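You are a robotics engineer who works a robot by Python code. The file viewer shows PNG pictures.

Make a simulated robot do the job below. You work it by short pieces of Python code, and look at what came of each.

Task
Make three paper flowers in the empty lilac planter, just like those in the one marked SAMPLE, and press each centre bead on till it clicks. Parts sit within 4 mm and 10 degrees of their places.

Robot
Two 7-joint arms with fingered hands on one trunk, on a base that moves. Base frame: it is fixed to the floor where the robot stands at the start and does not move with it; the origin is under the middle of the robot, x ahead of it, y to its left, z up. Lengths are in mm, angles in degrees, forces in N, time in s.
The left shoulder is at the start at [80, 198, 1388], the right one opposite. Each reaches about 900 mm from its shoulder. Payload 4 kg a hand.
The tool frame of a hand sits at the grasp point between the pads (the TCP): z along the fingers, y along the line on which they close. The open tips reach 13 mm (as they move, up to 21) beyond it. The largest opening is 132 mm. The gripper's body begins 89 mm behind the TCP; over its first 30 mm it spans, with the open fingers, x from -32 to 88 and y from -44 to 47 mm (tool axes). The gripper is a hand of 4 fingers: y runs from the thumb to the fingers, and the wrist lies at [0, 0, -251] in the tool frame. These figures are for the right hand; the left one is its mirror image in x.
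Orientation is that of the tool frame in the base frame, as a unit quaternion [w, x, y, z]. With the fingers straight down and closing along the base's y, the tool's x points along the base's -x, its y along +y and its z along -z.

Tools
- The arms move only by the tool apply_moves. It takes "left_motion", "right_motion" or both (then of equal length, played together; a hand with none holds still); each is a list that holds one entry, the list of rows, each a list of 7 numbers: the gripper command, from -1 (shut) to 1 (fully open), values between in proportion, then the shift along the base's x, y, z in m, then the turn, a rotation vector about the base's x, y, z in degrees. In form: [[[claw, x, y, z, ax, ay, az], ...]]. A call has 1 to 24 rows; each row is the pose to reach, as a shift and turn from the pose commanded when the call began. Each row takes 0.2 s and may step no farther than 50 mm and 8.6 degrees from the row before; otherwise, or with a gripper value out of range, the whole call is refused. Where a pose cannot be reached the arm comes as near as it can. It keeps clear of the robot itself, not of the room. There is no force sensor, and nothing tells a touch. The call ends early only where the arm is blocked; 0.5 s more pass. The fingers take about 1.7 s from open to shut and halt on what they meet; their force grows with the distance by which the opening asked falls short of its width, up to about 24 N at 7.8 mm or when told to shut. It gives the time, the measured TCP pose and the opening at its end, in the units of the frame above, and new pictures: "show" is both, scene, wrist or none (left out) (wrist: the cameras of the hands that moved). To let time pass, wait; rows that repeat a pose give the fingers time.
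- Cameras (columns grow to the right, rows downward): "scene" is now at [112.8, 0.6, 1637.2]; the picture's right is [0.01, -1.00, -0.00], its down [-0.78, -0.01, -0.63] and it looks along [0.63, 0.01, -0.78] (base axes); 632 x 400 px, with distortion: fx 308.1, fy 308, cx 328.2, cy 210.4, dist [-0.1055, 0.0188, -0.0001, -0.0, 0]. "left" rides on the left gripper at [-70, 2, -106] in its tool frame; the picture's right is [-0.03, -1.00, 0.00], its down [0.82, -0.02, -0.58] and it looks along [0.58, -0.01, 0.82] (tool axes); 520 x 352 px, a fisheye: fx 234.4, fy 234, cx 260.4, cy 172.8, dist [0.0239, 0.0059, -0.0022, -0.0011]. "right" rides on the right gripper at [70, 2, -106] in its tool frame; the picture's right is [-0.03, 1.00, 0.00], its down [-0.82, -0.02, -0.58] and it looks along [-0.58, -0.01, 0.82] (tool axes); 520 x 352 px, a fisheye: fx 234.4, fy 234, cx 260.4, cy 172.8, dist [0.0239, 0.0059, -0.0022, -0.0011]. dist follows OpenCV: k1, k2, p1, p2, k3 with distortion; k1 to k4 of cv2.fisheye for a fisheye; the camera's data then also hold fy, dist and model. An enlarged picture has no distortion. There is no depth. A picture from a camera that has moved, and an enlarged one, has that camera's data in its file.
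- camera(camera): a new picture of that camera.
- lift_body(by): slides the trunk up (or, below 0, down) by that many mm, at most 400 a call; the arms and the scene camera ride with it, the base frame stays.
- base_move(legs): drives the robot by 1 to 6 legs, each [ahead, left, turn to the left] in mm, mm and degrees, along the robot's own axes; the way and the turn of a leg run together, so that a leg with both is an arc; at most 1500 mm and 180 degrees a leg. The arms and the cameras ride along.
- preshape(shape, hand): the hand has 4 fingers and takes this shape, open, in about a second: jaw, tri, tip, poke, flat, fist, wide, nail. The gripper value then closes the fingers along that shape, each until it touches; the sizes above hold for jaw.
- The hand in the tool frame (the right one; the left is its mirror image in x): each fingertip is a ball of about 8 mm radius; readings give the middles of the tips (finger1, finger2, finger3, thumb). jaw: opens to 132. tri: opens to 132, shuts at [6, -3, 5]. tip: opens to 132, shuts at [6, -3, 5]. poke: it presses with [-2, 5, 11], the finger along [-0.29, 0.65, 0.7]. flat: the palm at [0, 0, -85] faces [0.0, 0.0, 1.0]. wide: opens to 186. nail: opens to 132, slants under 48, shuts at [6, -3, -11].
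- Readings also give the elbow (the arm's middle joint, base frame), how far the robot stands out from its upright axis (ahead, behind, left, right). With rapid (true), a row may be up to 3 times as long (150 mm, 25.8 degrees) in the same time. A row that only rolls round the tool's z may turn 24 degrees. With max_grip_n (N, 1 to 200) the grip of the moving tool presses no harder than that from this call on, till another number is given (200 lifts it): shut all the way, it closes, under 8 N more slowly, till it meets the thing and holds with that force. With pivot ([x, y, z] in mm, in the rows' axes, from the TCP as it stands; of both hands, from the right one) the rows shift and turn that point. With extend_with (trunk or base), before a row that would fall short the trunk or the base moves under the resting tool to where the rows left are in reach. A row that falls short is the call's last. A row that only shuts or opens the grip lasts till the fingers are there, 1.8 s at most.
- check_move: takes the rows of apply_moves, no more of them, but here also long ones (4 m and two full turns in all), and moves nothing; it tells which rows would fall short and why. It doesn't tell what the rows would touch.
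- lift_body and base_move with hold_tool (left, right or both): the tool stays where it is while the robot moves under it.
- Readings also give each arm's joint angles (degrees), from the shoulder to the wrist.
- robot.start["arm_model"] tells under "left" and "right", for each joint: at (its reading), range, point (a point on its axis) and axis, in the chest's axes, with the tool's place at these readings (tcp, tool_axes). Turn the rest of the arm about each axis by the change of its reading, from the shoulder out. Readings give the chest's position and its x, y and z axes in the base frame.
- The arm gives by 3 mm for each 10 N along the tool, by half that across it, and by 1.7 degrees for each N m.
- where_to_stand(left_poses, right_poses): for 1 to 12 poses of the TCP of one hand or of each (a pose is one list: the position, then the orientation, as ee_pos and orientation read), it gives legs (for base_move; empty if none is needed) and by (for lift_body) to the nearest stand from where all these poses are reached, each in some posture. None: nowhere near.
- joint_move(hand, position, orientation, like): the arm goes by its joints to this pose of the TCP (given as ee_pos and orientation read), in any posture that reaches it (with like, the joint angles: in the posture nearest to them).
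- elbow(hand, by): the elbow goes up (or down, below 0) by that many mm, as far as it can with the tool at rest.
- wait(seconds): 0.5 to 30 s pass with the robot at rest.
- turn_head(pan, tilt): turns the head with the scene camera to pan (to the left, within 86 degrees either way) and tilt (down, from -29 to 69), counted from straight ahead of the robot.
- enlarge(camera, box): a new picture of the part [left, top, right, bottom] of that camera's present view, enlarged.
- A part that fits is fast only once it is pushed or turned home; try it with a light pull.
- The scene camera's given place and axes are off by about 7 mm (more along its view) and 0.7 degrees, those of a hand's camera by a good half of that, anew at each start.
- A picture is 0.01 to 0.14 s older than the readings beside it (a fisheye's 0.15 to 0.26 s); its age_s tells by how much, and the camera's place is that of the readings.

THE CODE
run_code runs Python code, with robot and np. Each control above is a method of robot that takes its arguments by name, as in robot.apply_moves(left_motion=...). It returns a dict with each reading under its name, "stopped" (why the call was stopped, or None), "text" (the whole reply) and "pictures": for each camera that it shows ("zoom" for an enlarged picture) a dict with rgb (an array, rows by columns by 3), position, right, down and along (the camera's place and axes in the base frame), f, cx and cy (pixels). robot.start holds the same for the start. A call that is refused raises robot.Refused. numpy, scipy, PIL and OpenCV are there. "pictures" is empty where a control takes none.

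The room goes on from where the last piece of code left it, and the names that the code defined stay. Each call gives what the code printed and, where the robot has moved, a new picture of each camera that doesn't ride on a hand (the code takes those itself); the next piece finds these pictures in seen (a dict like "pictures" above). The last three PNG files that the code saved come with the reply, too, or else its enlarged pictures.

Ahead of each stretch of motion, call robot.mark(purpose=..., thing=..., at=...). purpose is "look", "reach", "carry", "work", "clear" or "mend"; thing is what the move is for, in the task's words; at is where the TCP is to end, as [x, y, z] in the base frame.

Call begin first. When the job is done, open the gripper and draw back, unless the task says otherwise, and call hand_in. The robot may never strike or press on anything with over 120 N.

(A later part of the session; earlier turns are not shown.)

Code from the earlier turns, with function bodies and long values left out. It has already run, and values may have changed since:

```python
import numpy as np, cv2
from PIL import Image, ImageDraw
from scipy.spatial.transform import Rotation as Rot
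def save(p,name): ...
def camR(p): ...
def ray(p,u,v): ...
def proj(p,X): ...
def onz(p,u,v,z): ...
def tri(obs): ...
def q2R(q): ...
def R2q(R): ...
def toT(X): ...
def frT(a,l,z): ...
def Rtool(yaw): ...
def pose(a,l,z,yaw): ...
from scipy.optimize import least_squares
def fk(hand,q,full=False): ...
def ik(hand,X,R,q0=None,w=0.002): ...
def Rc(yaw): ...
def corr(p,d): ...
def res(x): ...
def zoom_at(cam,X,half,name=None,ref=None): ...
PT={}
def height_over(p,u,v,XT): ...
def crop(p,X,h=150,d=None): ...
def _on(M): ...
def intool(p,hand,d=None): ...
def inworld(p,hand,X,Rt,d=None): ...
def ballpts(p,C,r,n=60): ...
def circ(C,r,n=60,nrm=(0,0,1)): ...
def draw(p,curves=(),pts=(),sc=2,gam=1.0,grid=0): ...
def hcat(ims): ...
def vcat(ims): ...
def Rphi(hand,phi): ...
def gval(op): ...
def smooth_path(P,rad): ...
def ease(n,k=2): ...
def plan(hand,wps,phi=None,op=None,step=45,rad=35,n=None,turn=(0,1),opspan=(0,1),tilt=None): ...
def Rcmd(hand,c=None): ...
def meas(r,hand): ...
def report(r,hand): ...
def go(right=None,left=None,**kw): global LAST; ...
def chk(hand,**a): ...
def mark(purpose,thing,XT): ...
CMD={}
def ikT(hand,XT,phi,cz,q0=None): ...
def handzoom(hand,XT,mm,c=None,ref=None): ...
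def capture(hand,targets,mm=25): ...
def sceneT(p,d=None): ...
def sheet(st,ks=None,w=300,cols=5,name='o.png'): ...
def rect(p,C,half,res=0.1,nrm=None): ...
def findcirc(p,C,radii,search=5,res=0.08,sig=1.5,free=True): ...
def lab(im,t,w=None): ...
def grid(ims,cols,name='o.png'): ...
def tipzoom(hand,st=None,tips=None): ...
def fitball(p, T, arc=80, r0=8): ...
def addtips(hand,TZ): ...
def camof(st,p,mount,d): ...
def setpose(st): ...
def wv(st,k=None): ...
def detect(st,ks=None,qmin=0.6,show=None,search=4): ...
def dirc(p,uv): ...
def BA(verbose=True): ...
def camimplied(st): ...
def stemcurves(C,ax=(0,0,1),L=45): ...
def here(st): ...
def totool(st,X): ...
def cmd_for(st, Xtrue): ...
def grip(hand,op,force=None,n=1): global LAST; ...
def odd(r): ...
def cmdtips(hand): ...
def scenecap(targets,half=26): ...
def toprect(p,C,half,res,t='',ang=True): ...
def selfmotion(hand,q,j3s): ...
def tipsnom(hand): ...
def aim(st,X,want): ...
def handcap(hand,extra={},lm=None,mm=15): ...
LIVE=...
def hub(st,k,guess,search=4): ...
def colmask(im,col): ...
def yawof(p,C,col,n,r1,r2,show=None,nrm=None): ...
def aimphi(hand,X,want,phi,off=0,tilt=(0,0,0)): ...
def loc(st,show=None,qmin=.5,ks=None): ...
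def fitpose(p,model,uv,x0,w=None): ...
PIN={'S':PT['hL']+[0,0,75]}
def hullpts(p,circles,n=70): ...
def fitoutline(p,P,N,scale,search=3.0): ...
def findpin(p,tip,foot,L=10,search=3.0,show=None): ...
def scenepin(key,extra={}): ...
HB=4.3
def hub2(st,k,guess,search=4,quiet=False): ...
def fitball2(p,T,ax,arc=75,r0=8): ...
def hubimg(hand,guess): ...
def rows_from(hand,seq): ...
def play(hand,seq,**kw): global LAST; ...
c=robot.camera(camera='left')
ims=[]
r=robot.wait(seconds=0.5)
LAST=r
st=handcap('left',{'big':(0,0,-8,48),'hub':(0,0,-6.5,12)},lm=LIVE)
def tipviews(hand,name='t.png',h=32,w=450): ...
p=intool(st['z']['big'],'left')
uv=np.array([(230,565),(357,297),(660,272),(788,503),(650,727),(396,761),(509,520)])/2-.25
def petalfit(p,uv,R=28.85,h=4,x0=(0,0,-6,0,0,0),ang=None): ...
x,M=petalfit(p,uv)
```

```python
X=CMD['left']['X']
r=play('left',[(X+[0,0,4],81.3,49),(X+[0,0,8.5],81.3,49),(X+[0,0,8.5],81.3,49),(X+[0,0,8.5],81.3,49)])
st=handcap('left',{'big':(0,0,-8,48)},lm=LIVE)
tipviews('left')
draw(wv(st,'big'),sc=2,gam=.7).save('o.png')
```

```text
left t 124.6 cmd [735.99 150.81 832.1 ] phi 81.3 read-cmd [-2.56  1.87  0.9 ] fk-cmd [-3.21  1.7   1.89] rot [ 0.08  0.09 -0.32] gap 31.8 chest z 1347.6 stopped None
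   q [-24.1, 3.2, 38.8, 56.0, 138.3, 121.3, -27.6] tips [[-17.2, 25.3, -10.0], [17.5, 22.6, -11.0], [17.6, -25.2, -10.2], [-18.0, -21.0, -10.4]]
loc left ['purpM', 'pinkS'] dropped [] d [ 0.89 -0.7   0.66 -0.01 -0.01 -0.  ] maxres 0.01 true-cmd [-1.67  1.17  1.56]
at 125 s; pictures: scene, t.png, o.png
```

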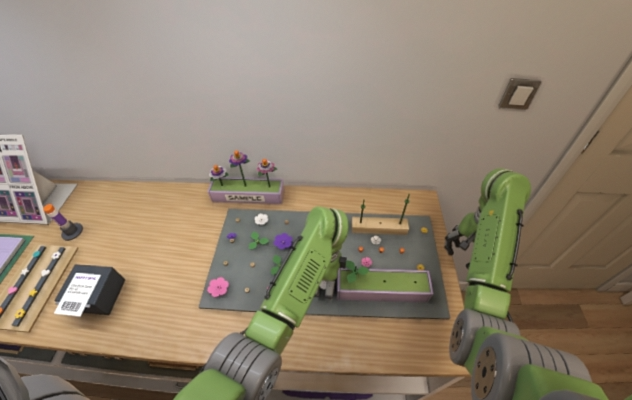

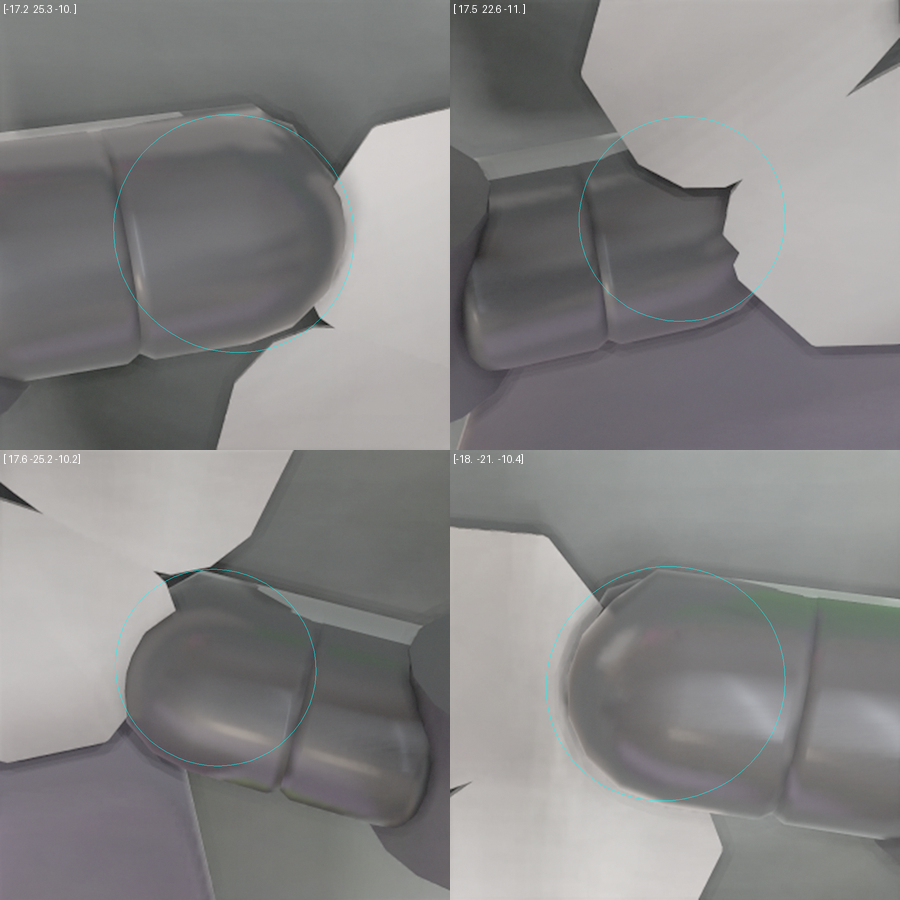

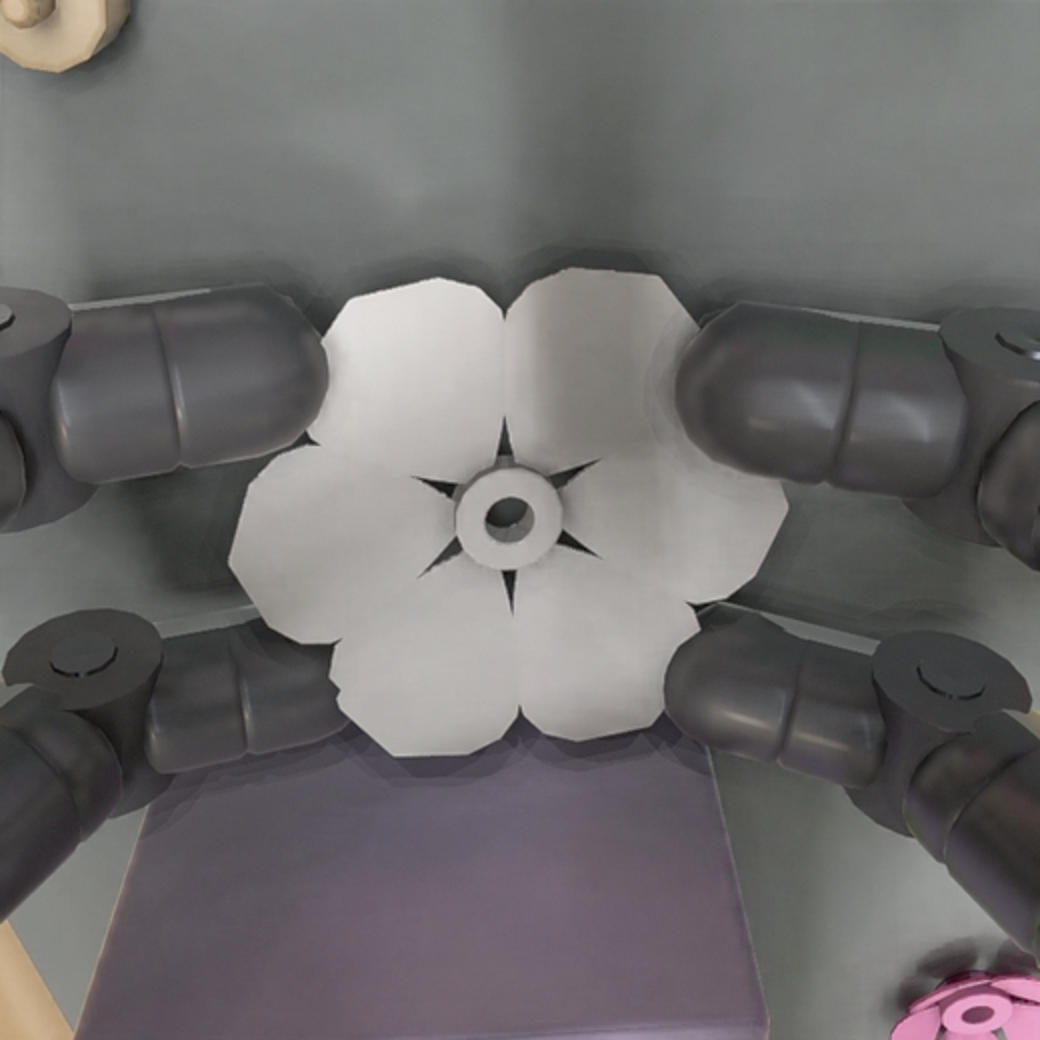

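```python
p=intool(st['z']['big'],'left')
uv=np.array([(229,561),(357,297),(662,275),(788,505),(648,726),(393,756),(509,519)])/2-.25
x,M=petalfit(p,uv)
Rpt=Rot.from_rotvec(np.radians(x[3:])).as_matrix(); hubT=x[:3].copy()
tl=np.degrees(Rot.from_matrix(Rphi('left',85)@Rpt.T@Rphi('left',81.3).T).as_rotvec()); print(tl)
tgt=np.array(PIN['S'])+[0,0,HB+5]
X=aimphi('left',tgt,hubT,81.3,off=np.array([-1.3,0.8,1.6]),tilt=tl); print(X)
pl=dict(wps=[(736,153,968),X+[0,0,12],X],phi=81.3,tilt=tl,rad=35,step=28,turn=(0.3,0.85))
print(chk('left',**pl))
```

```text
hub [-0.16  0.07 -7.05] rot [-9.55 11.75 -2.78] axis [0.21 0.16 0.97] tilt 15.1 res 0.8
[ 10.53 -10.88   0.9 ]
[722.77  79.82 952.57]
every row is in reach
left fingertips at the last pose, as now bent (base frame): [[696.0, -99.0, 963.0], [685.0, -133.0, 957.0], [728.0, -153.0, 964.0], [739.0, -119.0, 972.0]]
at 125 s; pictures: scene
```

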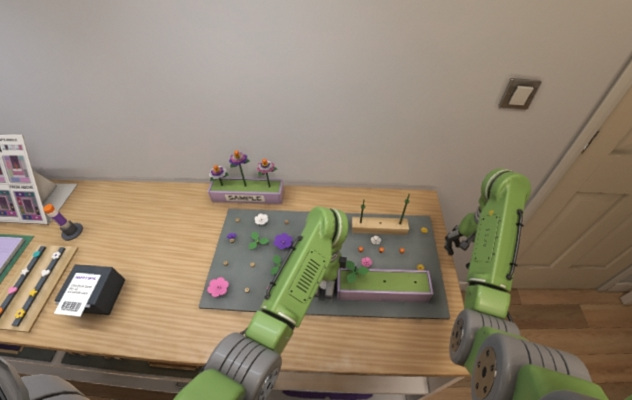

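```python
mark('carry','white large petal',X-[0,0,14])
r=go(left=pl)
st=handcap('left',{'big':(0,0,-8,48)},lm=LIVE)
P,R=here(st); print('hub world',P+R@hubT,'pin',PIN['S'])
p=wv(st,'big')
draw(p,[circ(np.array(PIN['S']),1.95),circ(np.array(PIN['S'])-[0,0,25.7],5.72)],sc=2,gam=.7).save('o.png')
draw(wv(st),sc=2).save('a.png')
```

```text
left t 126.9 cmd [722.77  79.82 952.57] phi 81.3 read-cmd [-2.    3.21  1.73] fk-cmd [-2.62  1.51  1.14] rot [-0.25  0.12 -0.37] gap 32.3 chest z 1346.5 stopped None
   q [-40.4, 1.4, 57.3, 52.2, 111.1, 139.1, -27.4] tips [[-17.2, 25.3, -10.0], [17.5, 22.6, -11.0], [17.6, -25.2, -10.2], [-18.0, -21.0, -10.4]]
loc left ['hR', 'crownA', 'crownC'] dropped [] d [-0.03 -2.14  1.05  0.03  0.14  0.01] maxres 0.07 true-cmd [-2.03  1.07  2.77]
hub world [719.39  79.8  962.18] pin [720.1  79.5 951.7]
at 127 s; pictures: scene, o.png, a.png
```

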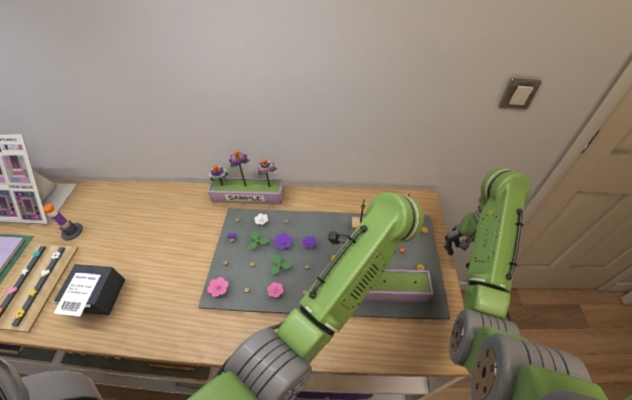

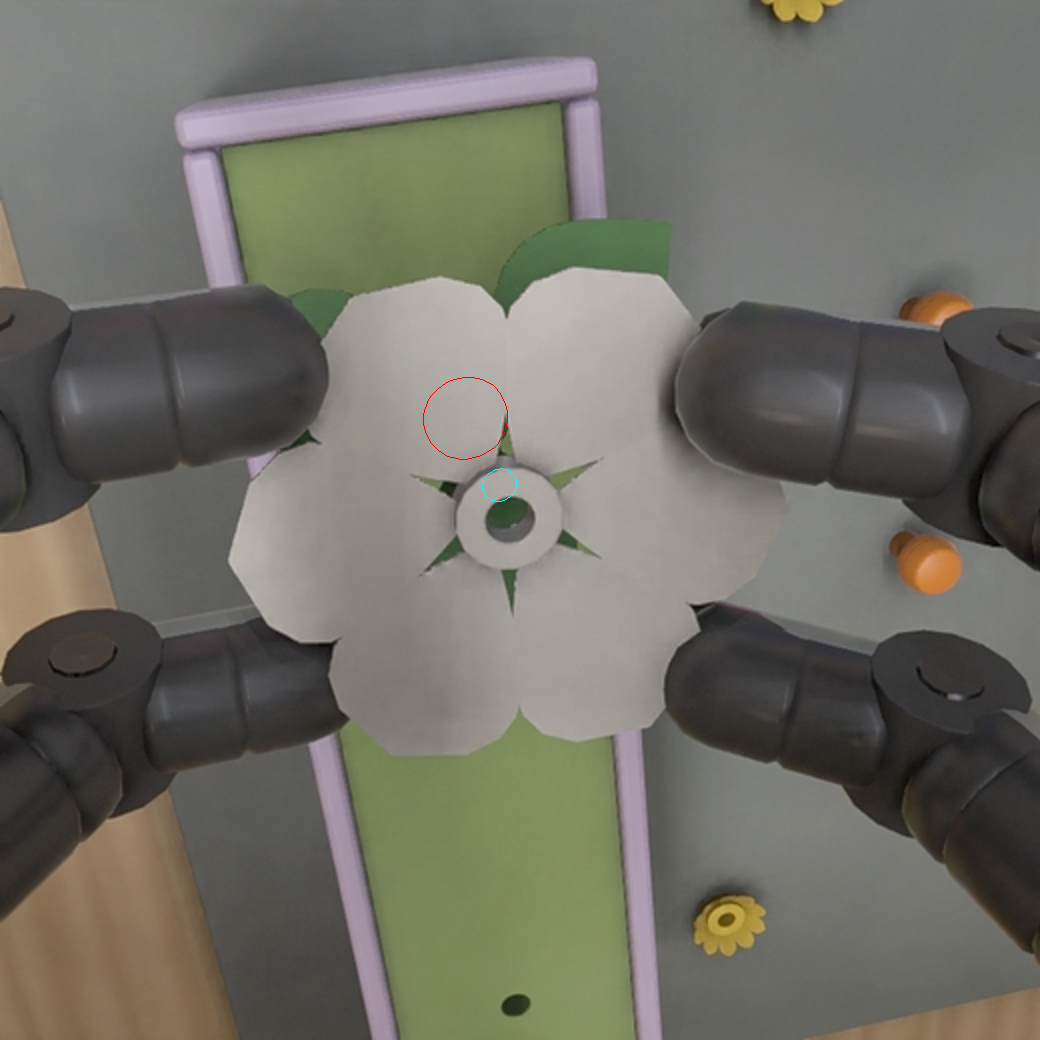

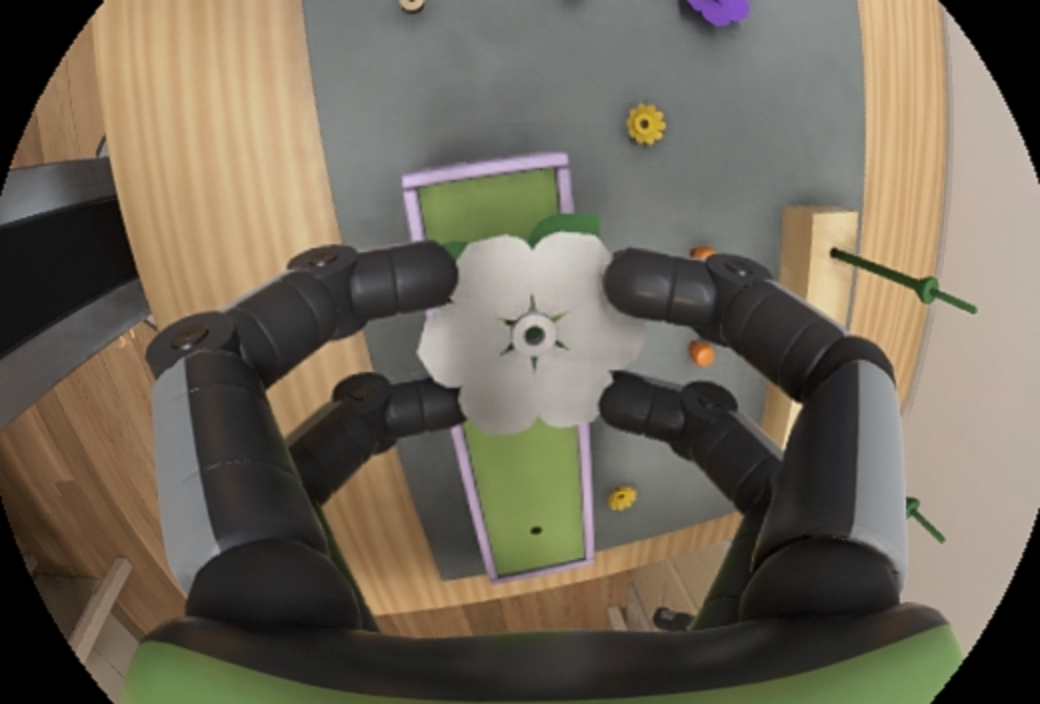

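```python
X=CMD['left']['X']+[0.7,-0.3,0]
r=play('left',[(X-[0,0,3],81.3,49),(X-[0,0,7],81.3,49),(X-[0,0,11],81.3,49),(X-[0,0,11],81.3,49),(X-[0,0,11],81.3,49)])
st=handcap('left',{'big':(0,0,-8,48),'hub':(0,0,-7,13)},lm=LIVE)
P,R=here(st); print('hub world',P+R@hubT,'pin',PIN['S'])
hcat([lab(draw(wv(st,'big'),sc=2,gam=.7),'',700),lab(draw(wv(st,'hub'),[circ(np.array(PIN['S']),0.9)],sc=2,gam=.7),'',700)]).save('o.png')
```

```text
left t 128.0 cmd [723.47  79.52 941.57] phi 81.3 read-cmd [-1.25 -0.03  0.13] fk-cmd [-1.83  0.27  2.21] rot [-0.25  0.12 -0.37] gap 32.3 chest z 1346.5 stopped None
   q [-40.4, 2.0, 55.0, 52.9, 112.7, 137.0, -25.6] tips [[-17.2, 25.3, -10.0], [17.5, 22.6, -11.0], [17.6, -25.2, -10.2], [-18.0, -21.0, -10.4]]
loc left ['hM', 'hR', 'crownA', 'crownC'] dropped [] d [-0.46  0.54  1.57 -0.07  0.17 -0.05] maxres 0.09 true-cmd [-1.71  0.52  1.7 ]
hub world [720.41  78.95 950.11] pin [720.1  79.5 951.7]
at 128 s; pictures: scene, o.png
```

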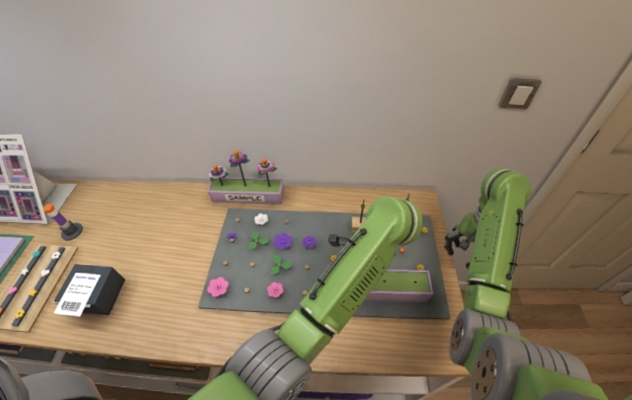

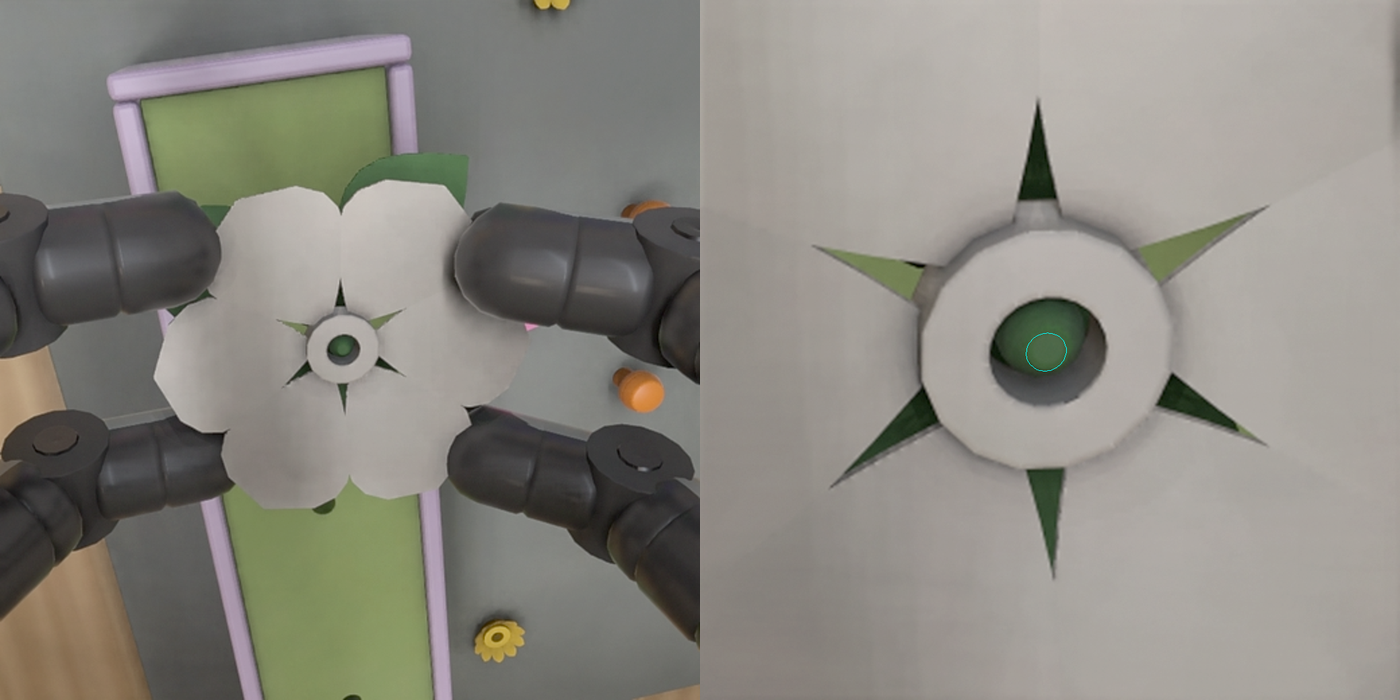

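```python
X=CMD['left']['X']
mark('clear','white large petal',X-[0,0,5])
r=play('left',[(X-[0,0,3],81.3,49),(X-[0,0,5],81.3,49),(X-[0,0,5],81.3,58),(X-[0,0,5],81.3,58)])
st=handcap('left',{'big':(0,0,0,52)},lm=LIVE)
p=wv(st,'big')
draw(p,[circ(np.array(PIN['S']),0.9),circ(np.array(PIN['S'])-[0,0,21.4],5.72)],sc=2,gam=.7).save('o.png')
```

```text
left t 129.5 cmd [723.47  79.52 936.57] phi 81.3 read-cmd [-1.91  0.09  1.13] fk-cmd [-2.06  0.22  1.57] rot [-0.25  0.12 -0.37] gap 57.6 chest z 1346.5 stopped None
   q [-40.4, 2.1, 54.0, 53.2, 113.5, 136.0, -24.7] tips [[-18.1, 37.8, -3.9], [17.8, 37.5, -3.4], [17.6, -37.0, -4.2], [-17.5, -36.8, -4.2]]
loc left ['hM', 'hR', 'crownA', 'pinkS', 'crownC'] dropped [] d [ 0.29  0.15  0.26 -0.12  0.13 -0.03] maxres 0.06 true-cmd [-1.61  0.24  1.38]
at 130 s; pictures: scene, o.png
```

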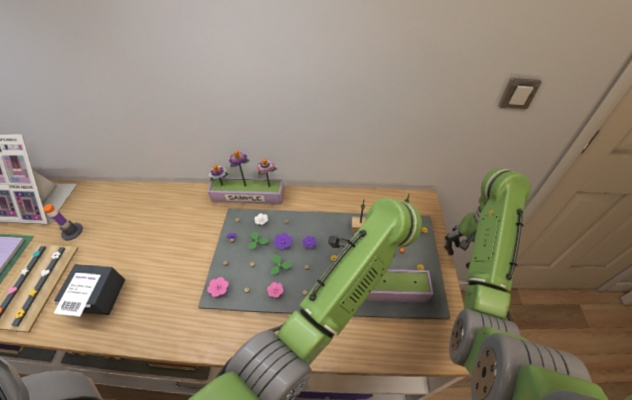

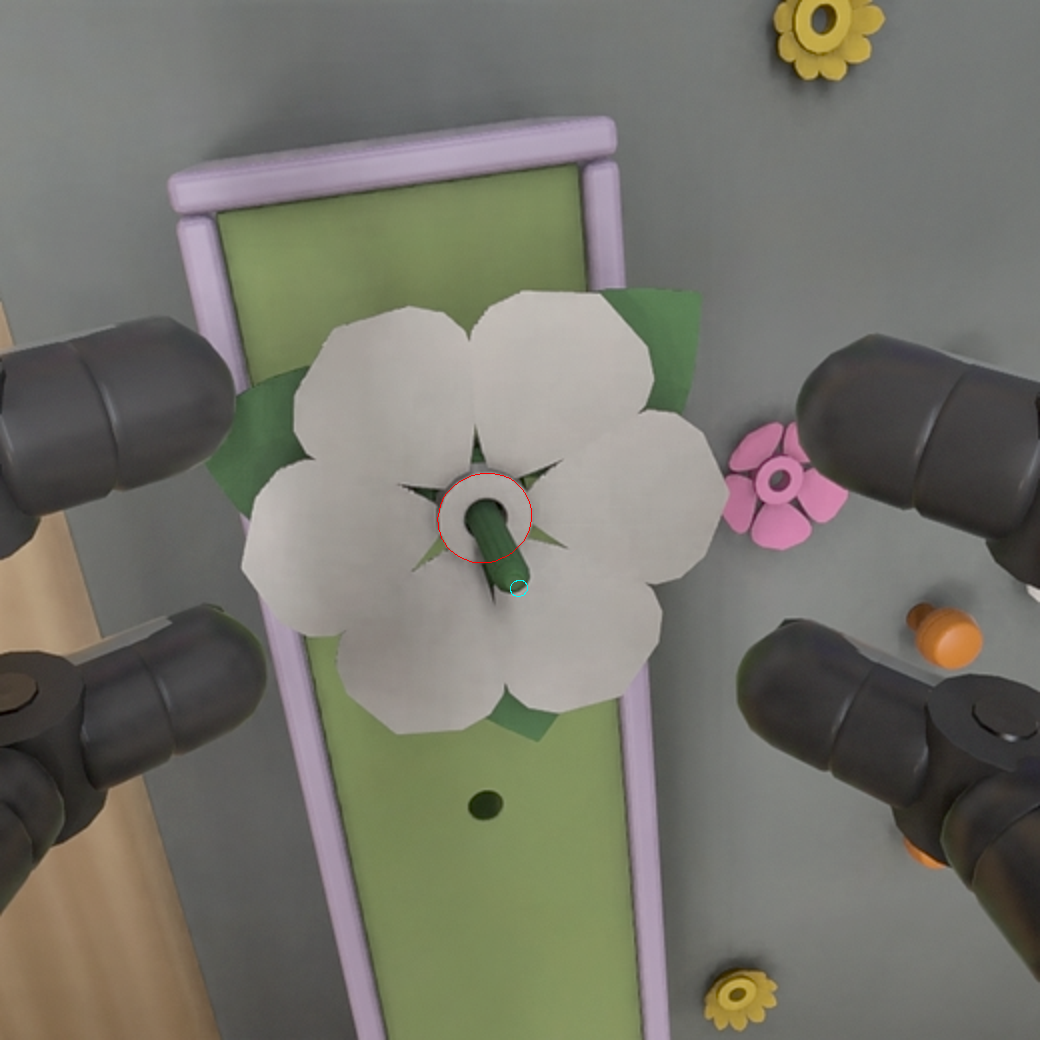

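```python
p=wv(st,'big')
f=findcirc(p,np.array(PIN['S'])-[0,0,21.4],[5.72]); print(f['X'],f['q'],f['r']); Cw=f['X']
for uv in [(728,497),(605,295),(243,566),(397,732),(627,697),(335,326)]:
    X=onz(p,uv[0]/2-.25,uv[1]/2-.25,Cw[2]+4)-Cw; print(np.round(np.hypot(*X[:2]),2),np.round(np.degrees(np.arctan2(X[1],X[0]))%60,1))
sh=[]; z=handzoom('left',np.array(PIN['S']),14); findpin(wv(st,z),PIN['S'],np.array(PIN['S'])-[0,0,30],show=sh); sh[0].save('o.png')
for ph in (110,50):
    X=np.r_[PT['purpM'][:2],866]
    pl=dict(wps=[CMD['left']['X']+[0,0,34],X+[-30,-30,100],X],phi=ph,op=38,tilt=(0,0,0),turn=(0.15,0.8),opspan=(0.3,0.8),rad=40)
    print(chk('left',**pl)); print(ikT('left',np.r_[PT['purpM'][:2],838],ph,1346))
```

```text
[720.12  79.63 930.3 ] 0.6666666666666666 [5.72]
29.06 57.4
29.26 57.3
28.86 58.2
28.94 58.6
29.99 59.3
29.23 57.8
pin [719.79  80.1  951.7 ] q 0.83 dr 0.04
every row is in reach
left fingertips at the last pose, as now bent (base frame): [[840.0, -27.0, 871.0], [842.0, -63.0, 871.0], [916.0, -58.0, 871.0], [914.0, -22.0, 871.0]]
(array([-14.,  36.,  17.,  35., 146., 106.,  -0.]), np.float64(0.0))
every row is in reach
left fingertips at the last pose, as now bent (base frame): [[872.0, -2.0, 871.0], [842.0, -22.0, 871.0], [883.0, -83.0, 871.0], [913.0, -63.0, 871.0]]
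(array([-14.,  36.,  18.,  33., 147., 105., -60.]), np.float64(0.0))
at 130 s; pictures: scene, o.png
```

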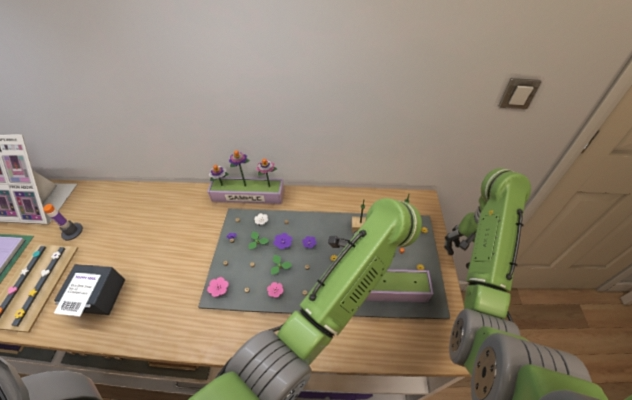

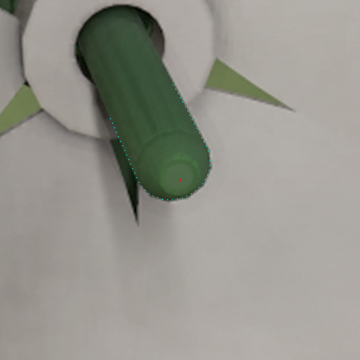

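```python
PIN['S']=np.array([719.9,80.0,951.7])
X=np.r_[PT['purpM'][:2]+[1.5,-0.3],854]
mark('reach','purple medium petal',np.r_[PT['purpM'][:2],838])
pl=dict(wps=[CMD['left']['X']+[0,0,36],X+[-25,-25,90],X],phi=110,op=38,tilt=(0,0,0),turn=(0.15,0.8),opspan=(0.25,0.7),rad=40)
r=go(left=pl,max_grip_n=20)
st=handcap('left',{'big':(0,0,12,42)},lm=LIVE)
p=wv(st,'big'); print('tool',totool(st,PT['purpM']))
print(yawof(p,PT['purpM']+[0,0,3.5],'purp',6,16,22))
hcat([draw(p,sc=2,gam=.7).resize((800,800)),Image.fromarray(rect(p,PT['purpM']+[0,0,4],30,0.075))]).save('o.png')
```

```text
left t 131.8 cmd [857.63 204.16 854.  ] phi 110 read-cmd [-0.35  1.    2.  ] fk-cmd [-1.44  1.56  1.73] rot [-0.1   0.05  0.03] gap 35.4 chest z 1346.9 stopped None
   q [-14.0, 33.9, 19.1, 38.7, 143.7, 111.8, -3.6] tips [[-18.7, 27.2, -11.4], [18.4, 27.1, -11.2], [17.7, -27.2, -11.0], [-18.1, -26.6, -9.9]]
loc left ['hM', 'purpM', 'purpL', 'whiteS'] dropped [] d [-0.98  1.05  0.56 -0.19  0.15 -0.  ] maxres 0.06 true-cmd [-1.33  2.05  2.56]
tool [ 1.53  0.68 16.78]
(np.float64(19.454545992960387), np.float64(0.17655209821544066))
at 132 s; pictures: scene, o.png
```

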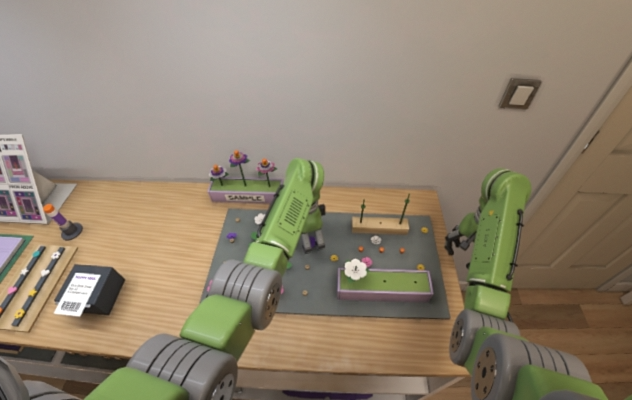

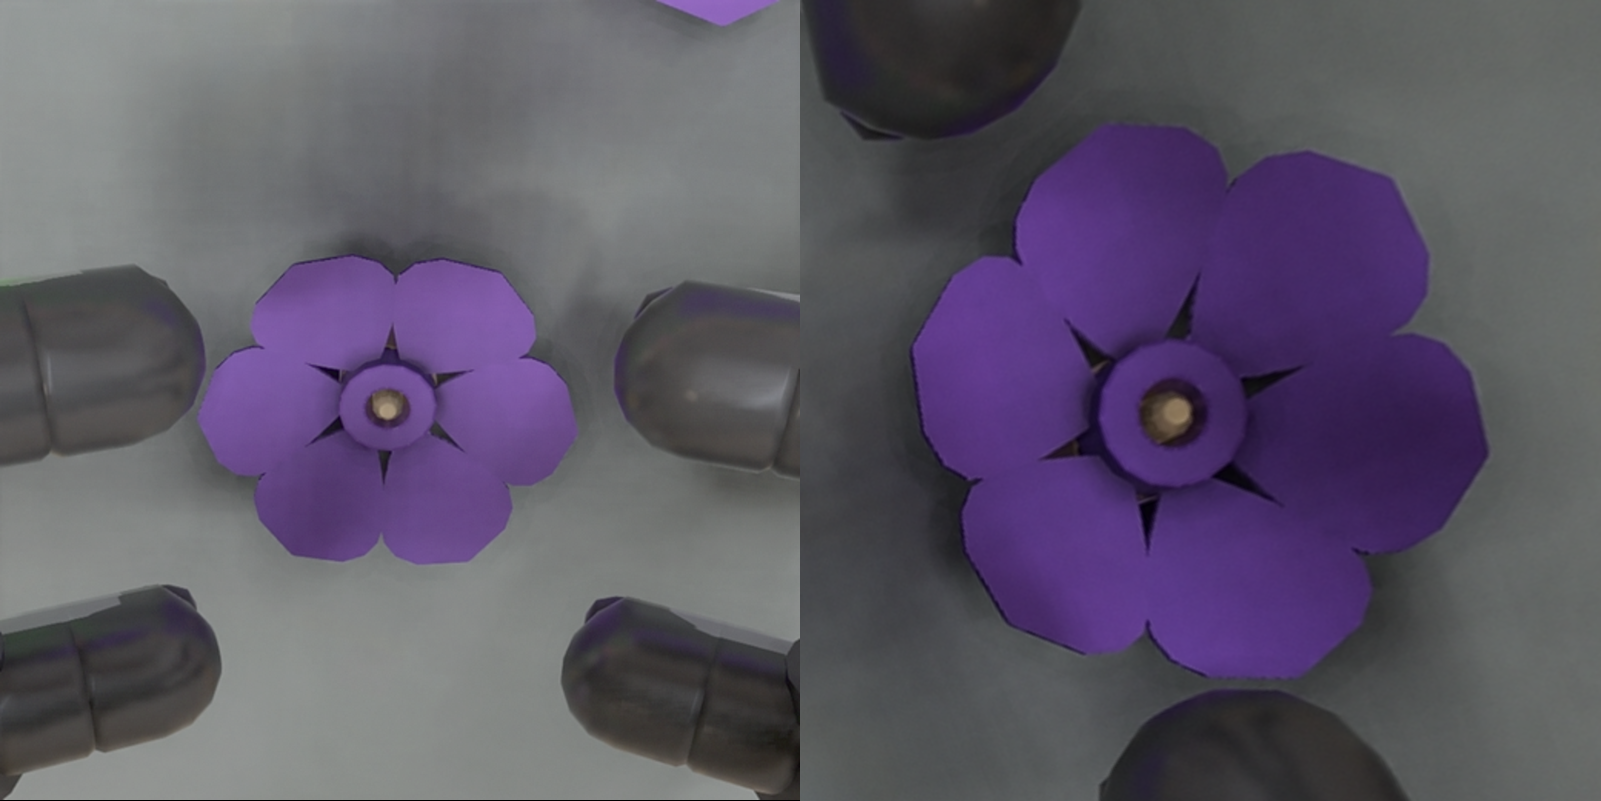

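```python
s=p['rgb'].shape[1]/800
def fitring(p,C,uvs,angs):
    uvs=np.array(uvs,float); angs=np.radians(angs)
    def M(x): return np.stack([x[0]*np.cos(angs+x[2]),x[0]*np.sin(angs+x[2]),x[1]+0*angs],1)+C
    so=least_squares(lambda x:(proj(p,M(x))-uvs).ravel(),[20,4,0]); print('R',so.x[0].round(2),'h',so.x[1].round(2),'yaw',(np.degrees(angs[0]+so.x[2])%360).round(1),'res',np.abs(so.fun).max().round(2)); return so.x
C=PT['purpM']
fitring(p,C,np.array([(577,430),(500,271),(293,265),(199,415),(293,554),(471,563)])*s-.2,20+60*np.arange(6))
fitring(p,C,np.array([(521,357),(396,280),(263,347),(263,474),(381,536),(508,486)])*s-.2,50+60*np.arange(6))
# high-res nails
ref=robot.camera(camera='left')['pictures']['left']; ims=[]; NZ=[]
for T in [(-18,27,-10.8),(-18,-27,-10.8),(18,27,-10.8),(18,-27,-10.8)]:
    T=np.array(T); q=intool(ref,'left'); u,v=proj(q,T+[0,0,3]); h=29
    z=robot.enlarge(camera='left',box=[float(u-h),float(v-h),float(u+h),float(v+h)])['pictures']['zoom']; q=intool(z,'left'); NZ.append(q)
    ims.append(draw(q,[ballpts(q,T,8)],sc=2,gam=.5)); print(ims[-1].size)
grid(ims,2)
```

```text
R 22.01 h 3.74 yaw 19.6 res 2.11
R 16.97 h 2.28 yaw 49.4 res 1.59
(1040, 1040)
(1040, 1040)
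(1040, 1040)
(1040, 1040)
at 132 s; pictures: none, as the robot has not moved
```

View /workdir/runs/start0/o.png

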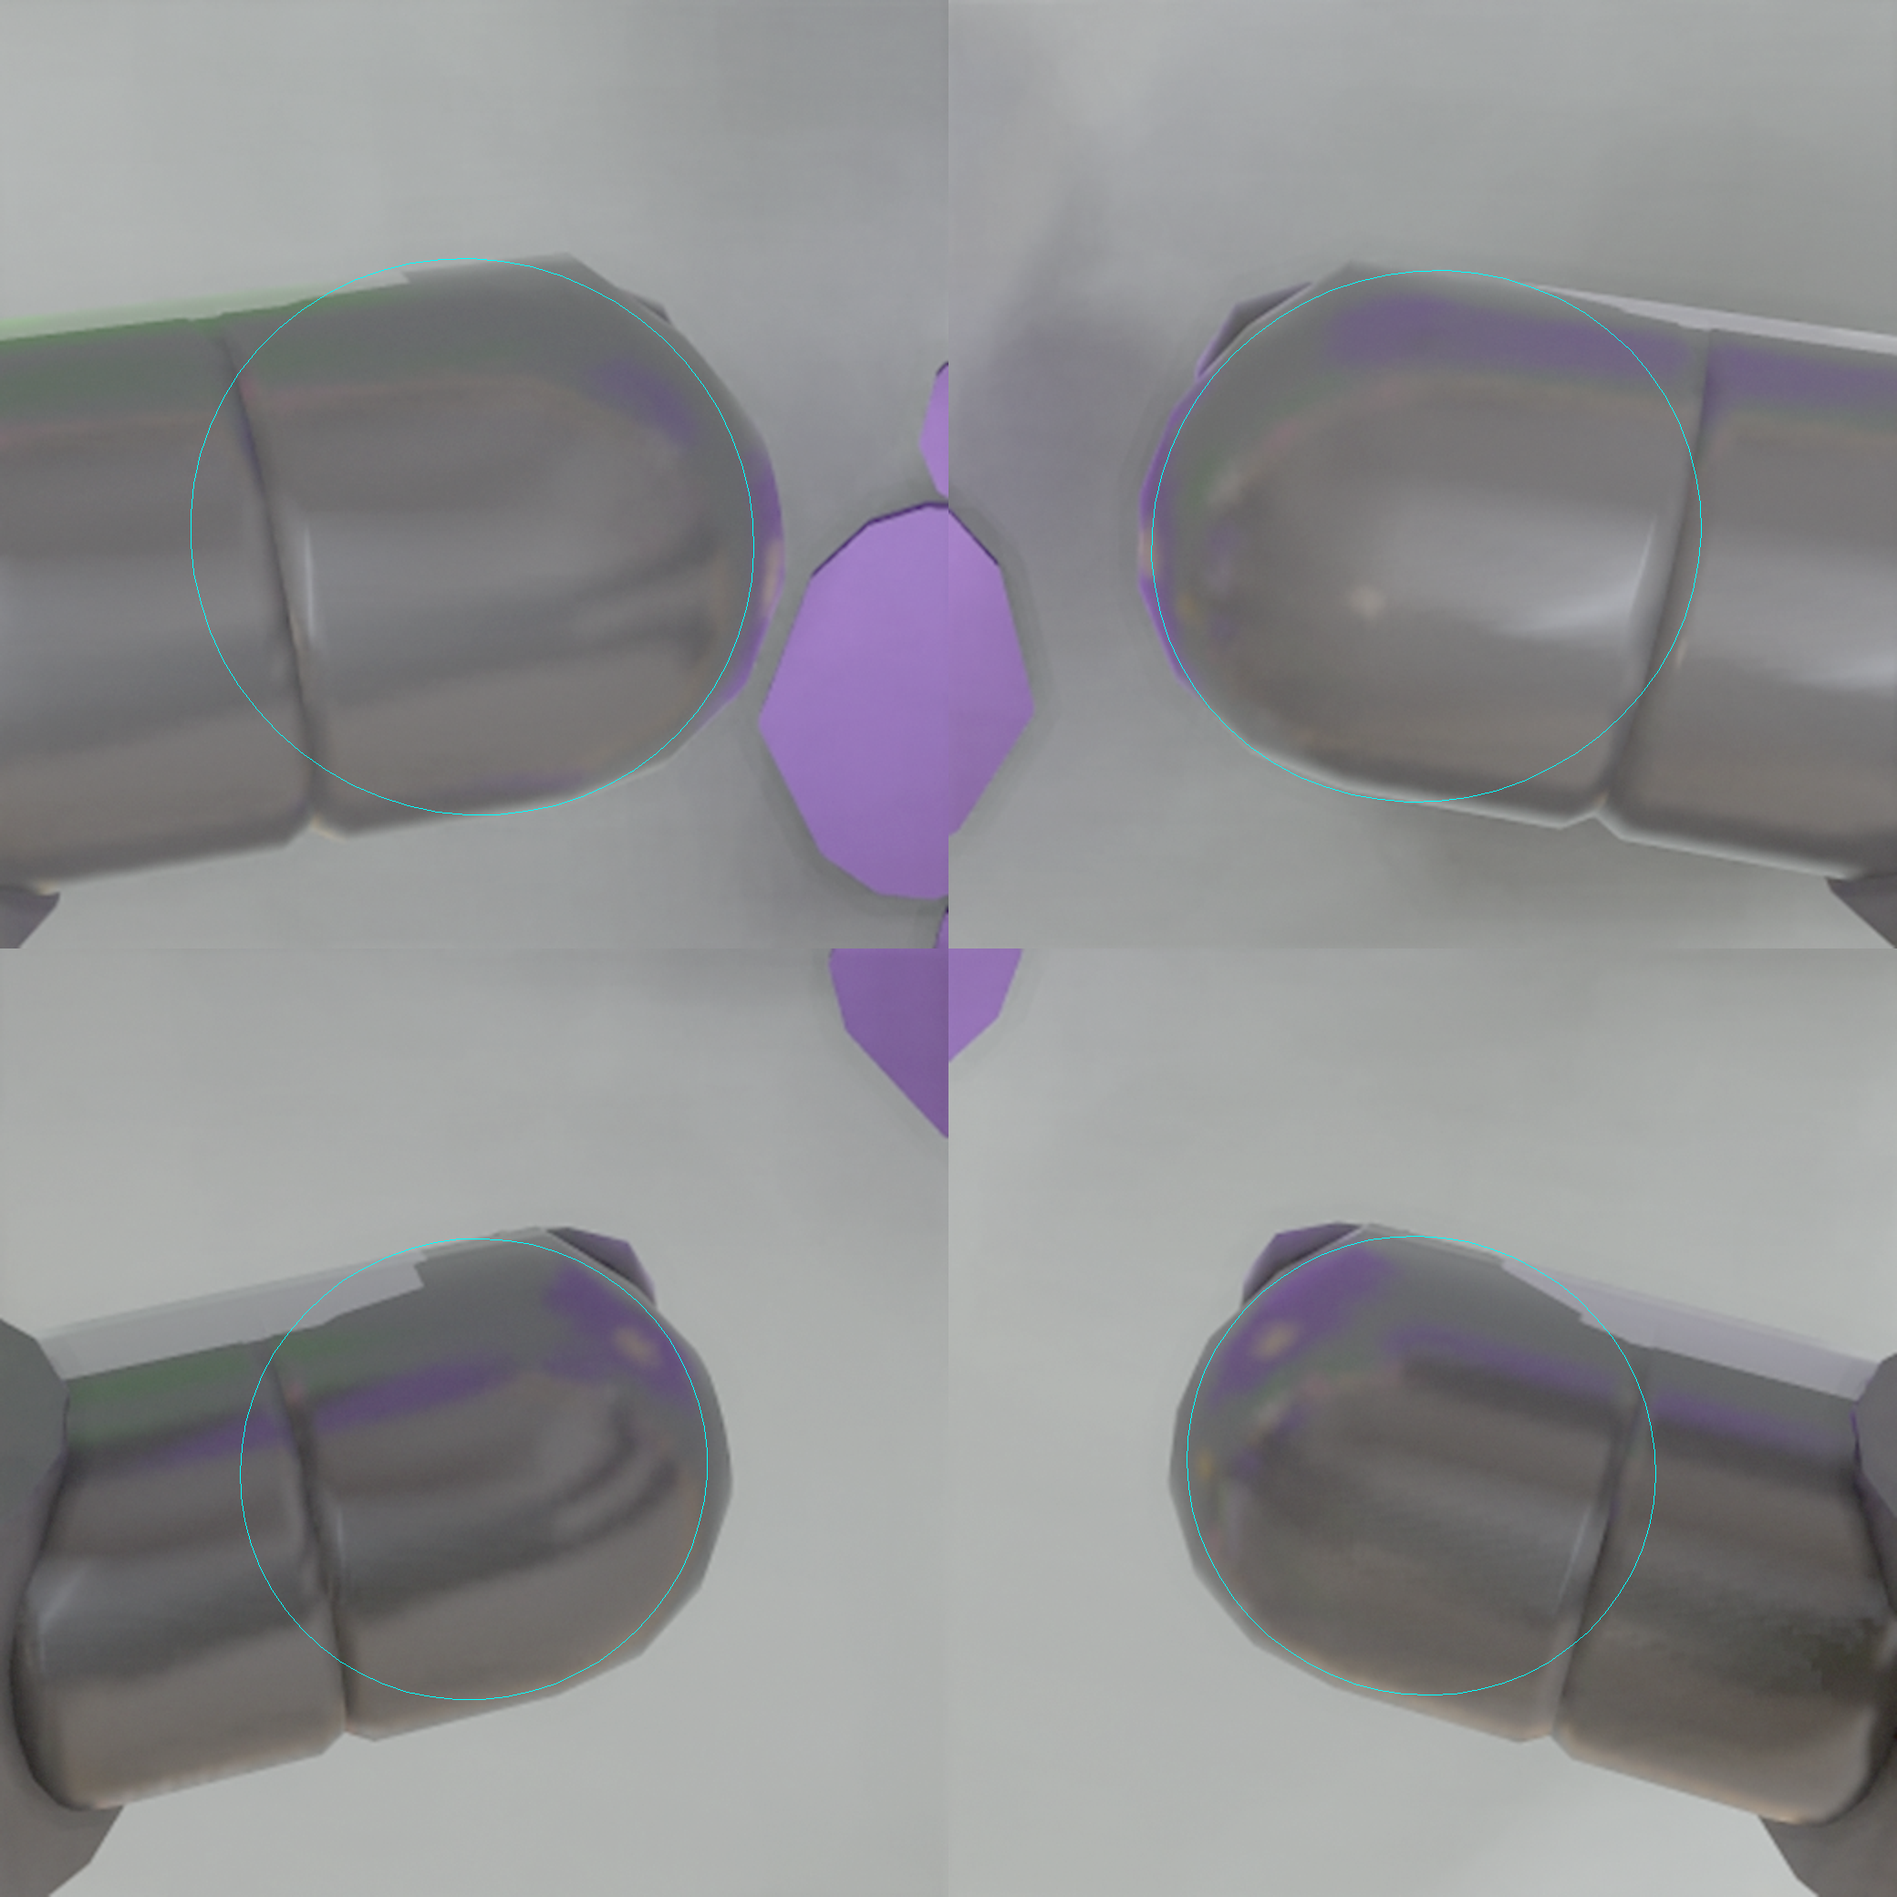

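```python
k=2080/1932
def px(i,u,v): 
    u,v=u*k-1040*(i%2),v*k-1040*(i//2); return u/2-.25,v/2-.25
def sh36(q): q=dict(q); q['position']=q['position']-[36,0,0]; return q
for nm,(a,b),i in [('nail R',((1258,311),(1300,1257)),1),('nail L',((675,308),(640,1266)),0),('shell R',((1377,266),(1395,1246)),1),('shell L',((580,257),(548,1250)),0)]:
    print(nm,tri([(NZ[i],*px(i,*a)),(sh36(NZ[i+2]),*px(i+2,*b))]))
```

```text
nail R (array([-22.08, -22.41,  -3.09]), [0.25, 0.25])
nail L (array([-22.44,  22.34,  -3.54]), [0.02, 0.02])
shell R (array([-24.78, -24.95,  -5.78]), [0.19, 0.19])
shell L (array([-24.87,  24.81,  -5.84]), [0.27, 0.27])
at 132 s; pictures: none, as the robot has not moved
```

```python
LIVE=[k for k in LIVE if k!='purpM']
X=aimphi('left',PT['purpM'],(0,0,-10.4),110,off=np.array([-1.45,1.3,1.7])); print(X)
r=play('left',[(X+[0,0,18],110,38),(X+[0,0,8],110,38),(X+[0,0,2],110,38),(X,110,38),(X,110,38),(X,110,22)],max_grip_n=3)
st=handcap('left',{'big':(0,0,-10,38),'hub':(0,0,-10.4,12)},lm=LIVE)
h=hub2(st,'hub',(0,0,-10.4)); print(totool(st,PT['purpM']))
draw(wv(st,'big'),sc=2,gam=.7).save('o.png')
```

```text
[857.58 203.16 827.69]
left t 134.0 cmd [857.58 203.16 827.69] phi 110 read-cmd [-1.29  0.77  1.91] fk-cmd [-1.71  0.73  1.64] rot [-0.36  0.05 -0.05] gap 22.9 chest z 1346.9 stopped None
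   q [-14.2, 36.3, 14.3, 36.6, 146.9, 105.3, -0.3] tips [[-17.6, 17.7, -10.4], [18.5, 18.2, -11.6], [17.9, -18.1, -11.2], [-18.1, -19.8, -10.9]]
loc left ['purpL', 'whiteS'] dropped [] d [-0.32 -0.12 -0.83  0.04  0.   -0.02] maxres 0.01 true-cmd [-1.62  0.65  1.08]
hub [ -0.02   0.15 -11.62] r [2.64 5.72] q 0.83
[ -0.52  -0.36 -11.02]
at 134 s; pictures: scene, o.png
```

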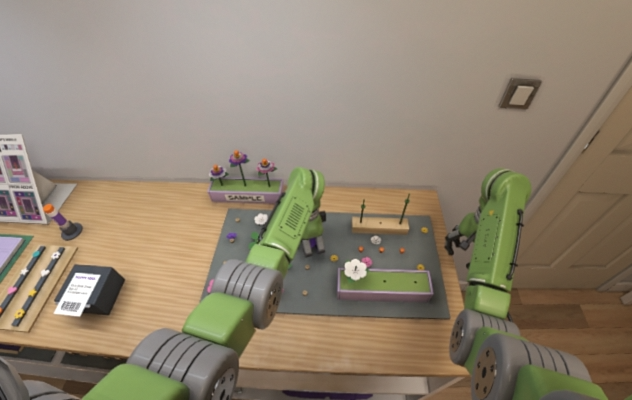

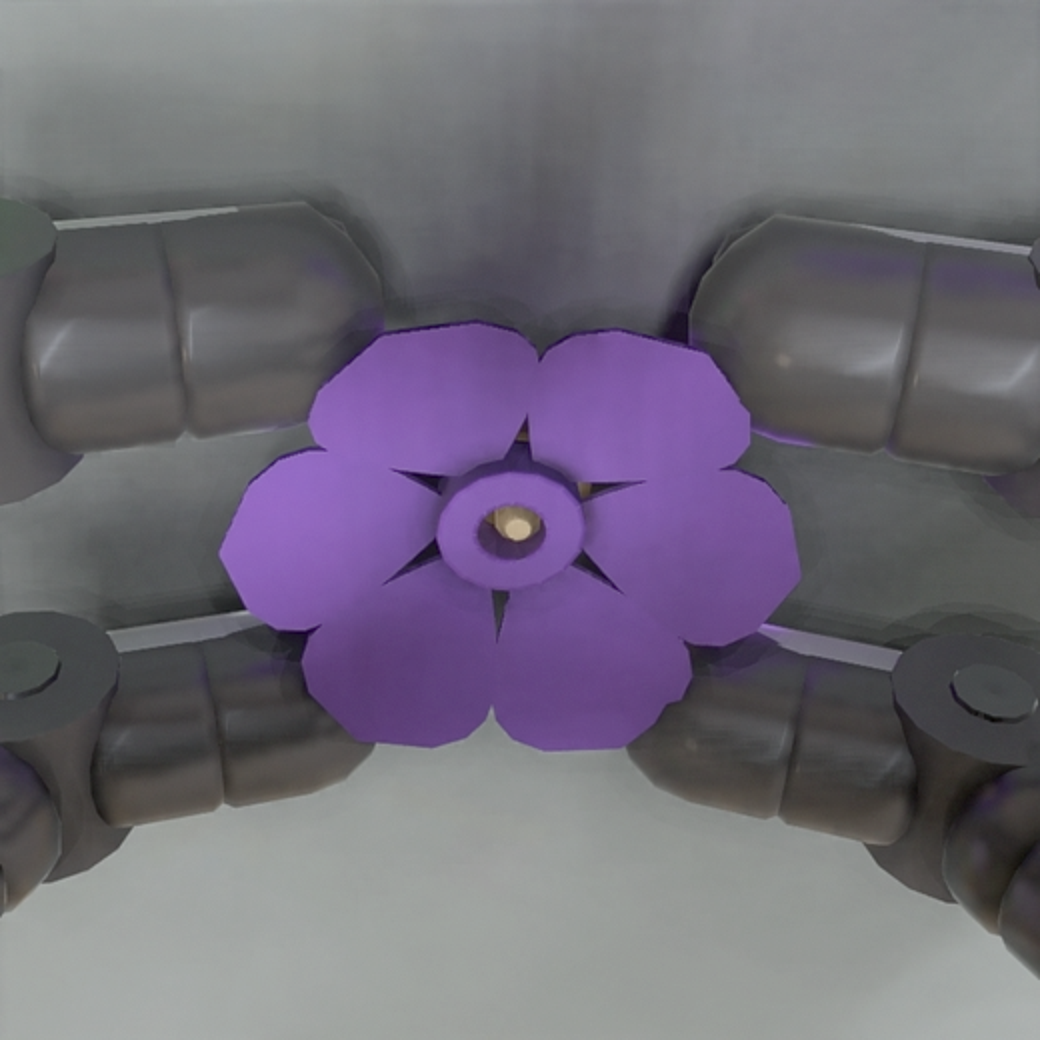

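```python
p=intool(st['z']['big'],'left')
uv=np.array([(220,551),(377,337),(708,351),(801,576),(625,746),(342,739),(510,530)])/2-.25
x,M=petalfit(p,uv,R=22,h=3.74,x0=(0,0,-11,0,0,0)); print(M)
```

```text
hub [ -1.63   0.4  -13.84] rot [-3.2  -3.13  3.62] axis [-0.06  0.05  1.  ] tilt 4.5 res 5.65
[[ -2.77  22.12 -18.83]
 [-21.08   9.93 -19.21]
 [-19.73 -11.99 -17.94]
 [ -0.06 -21.72 -16.3 ]
 [ 18.24  -9.53 -15.93]
 [ 16.89  12.39 -17.19]
 [ -1.63   0.4  -13.84]]
at 134 s; pictures: none, as the robot has not moved
```

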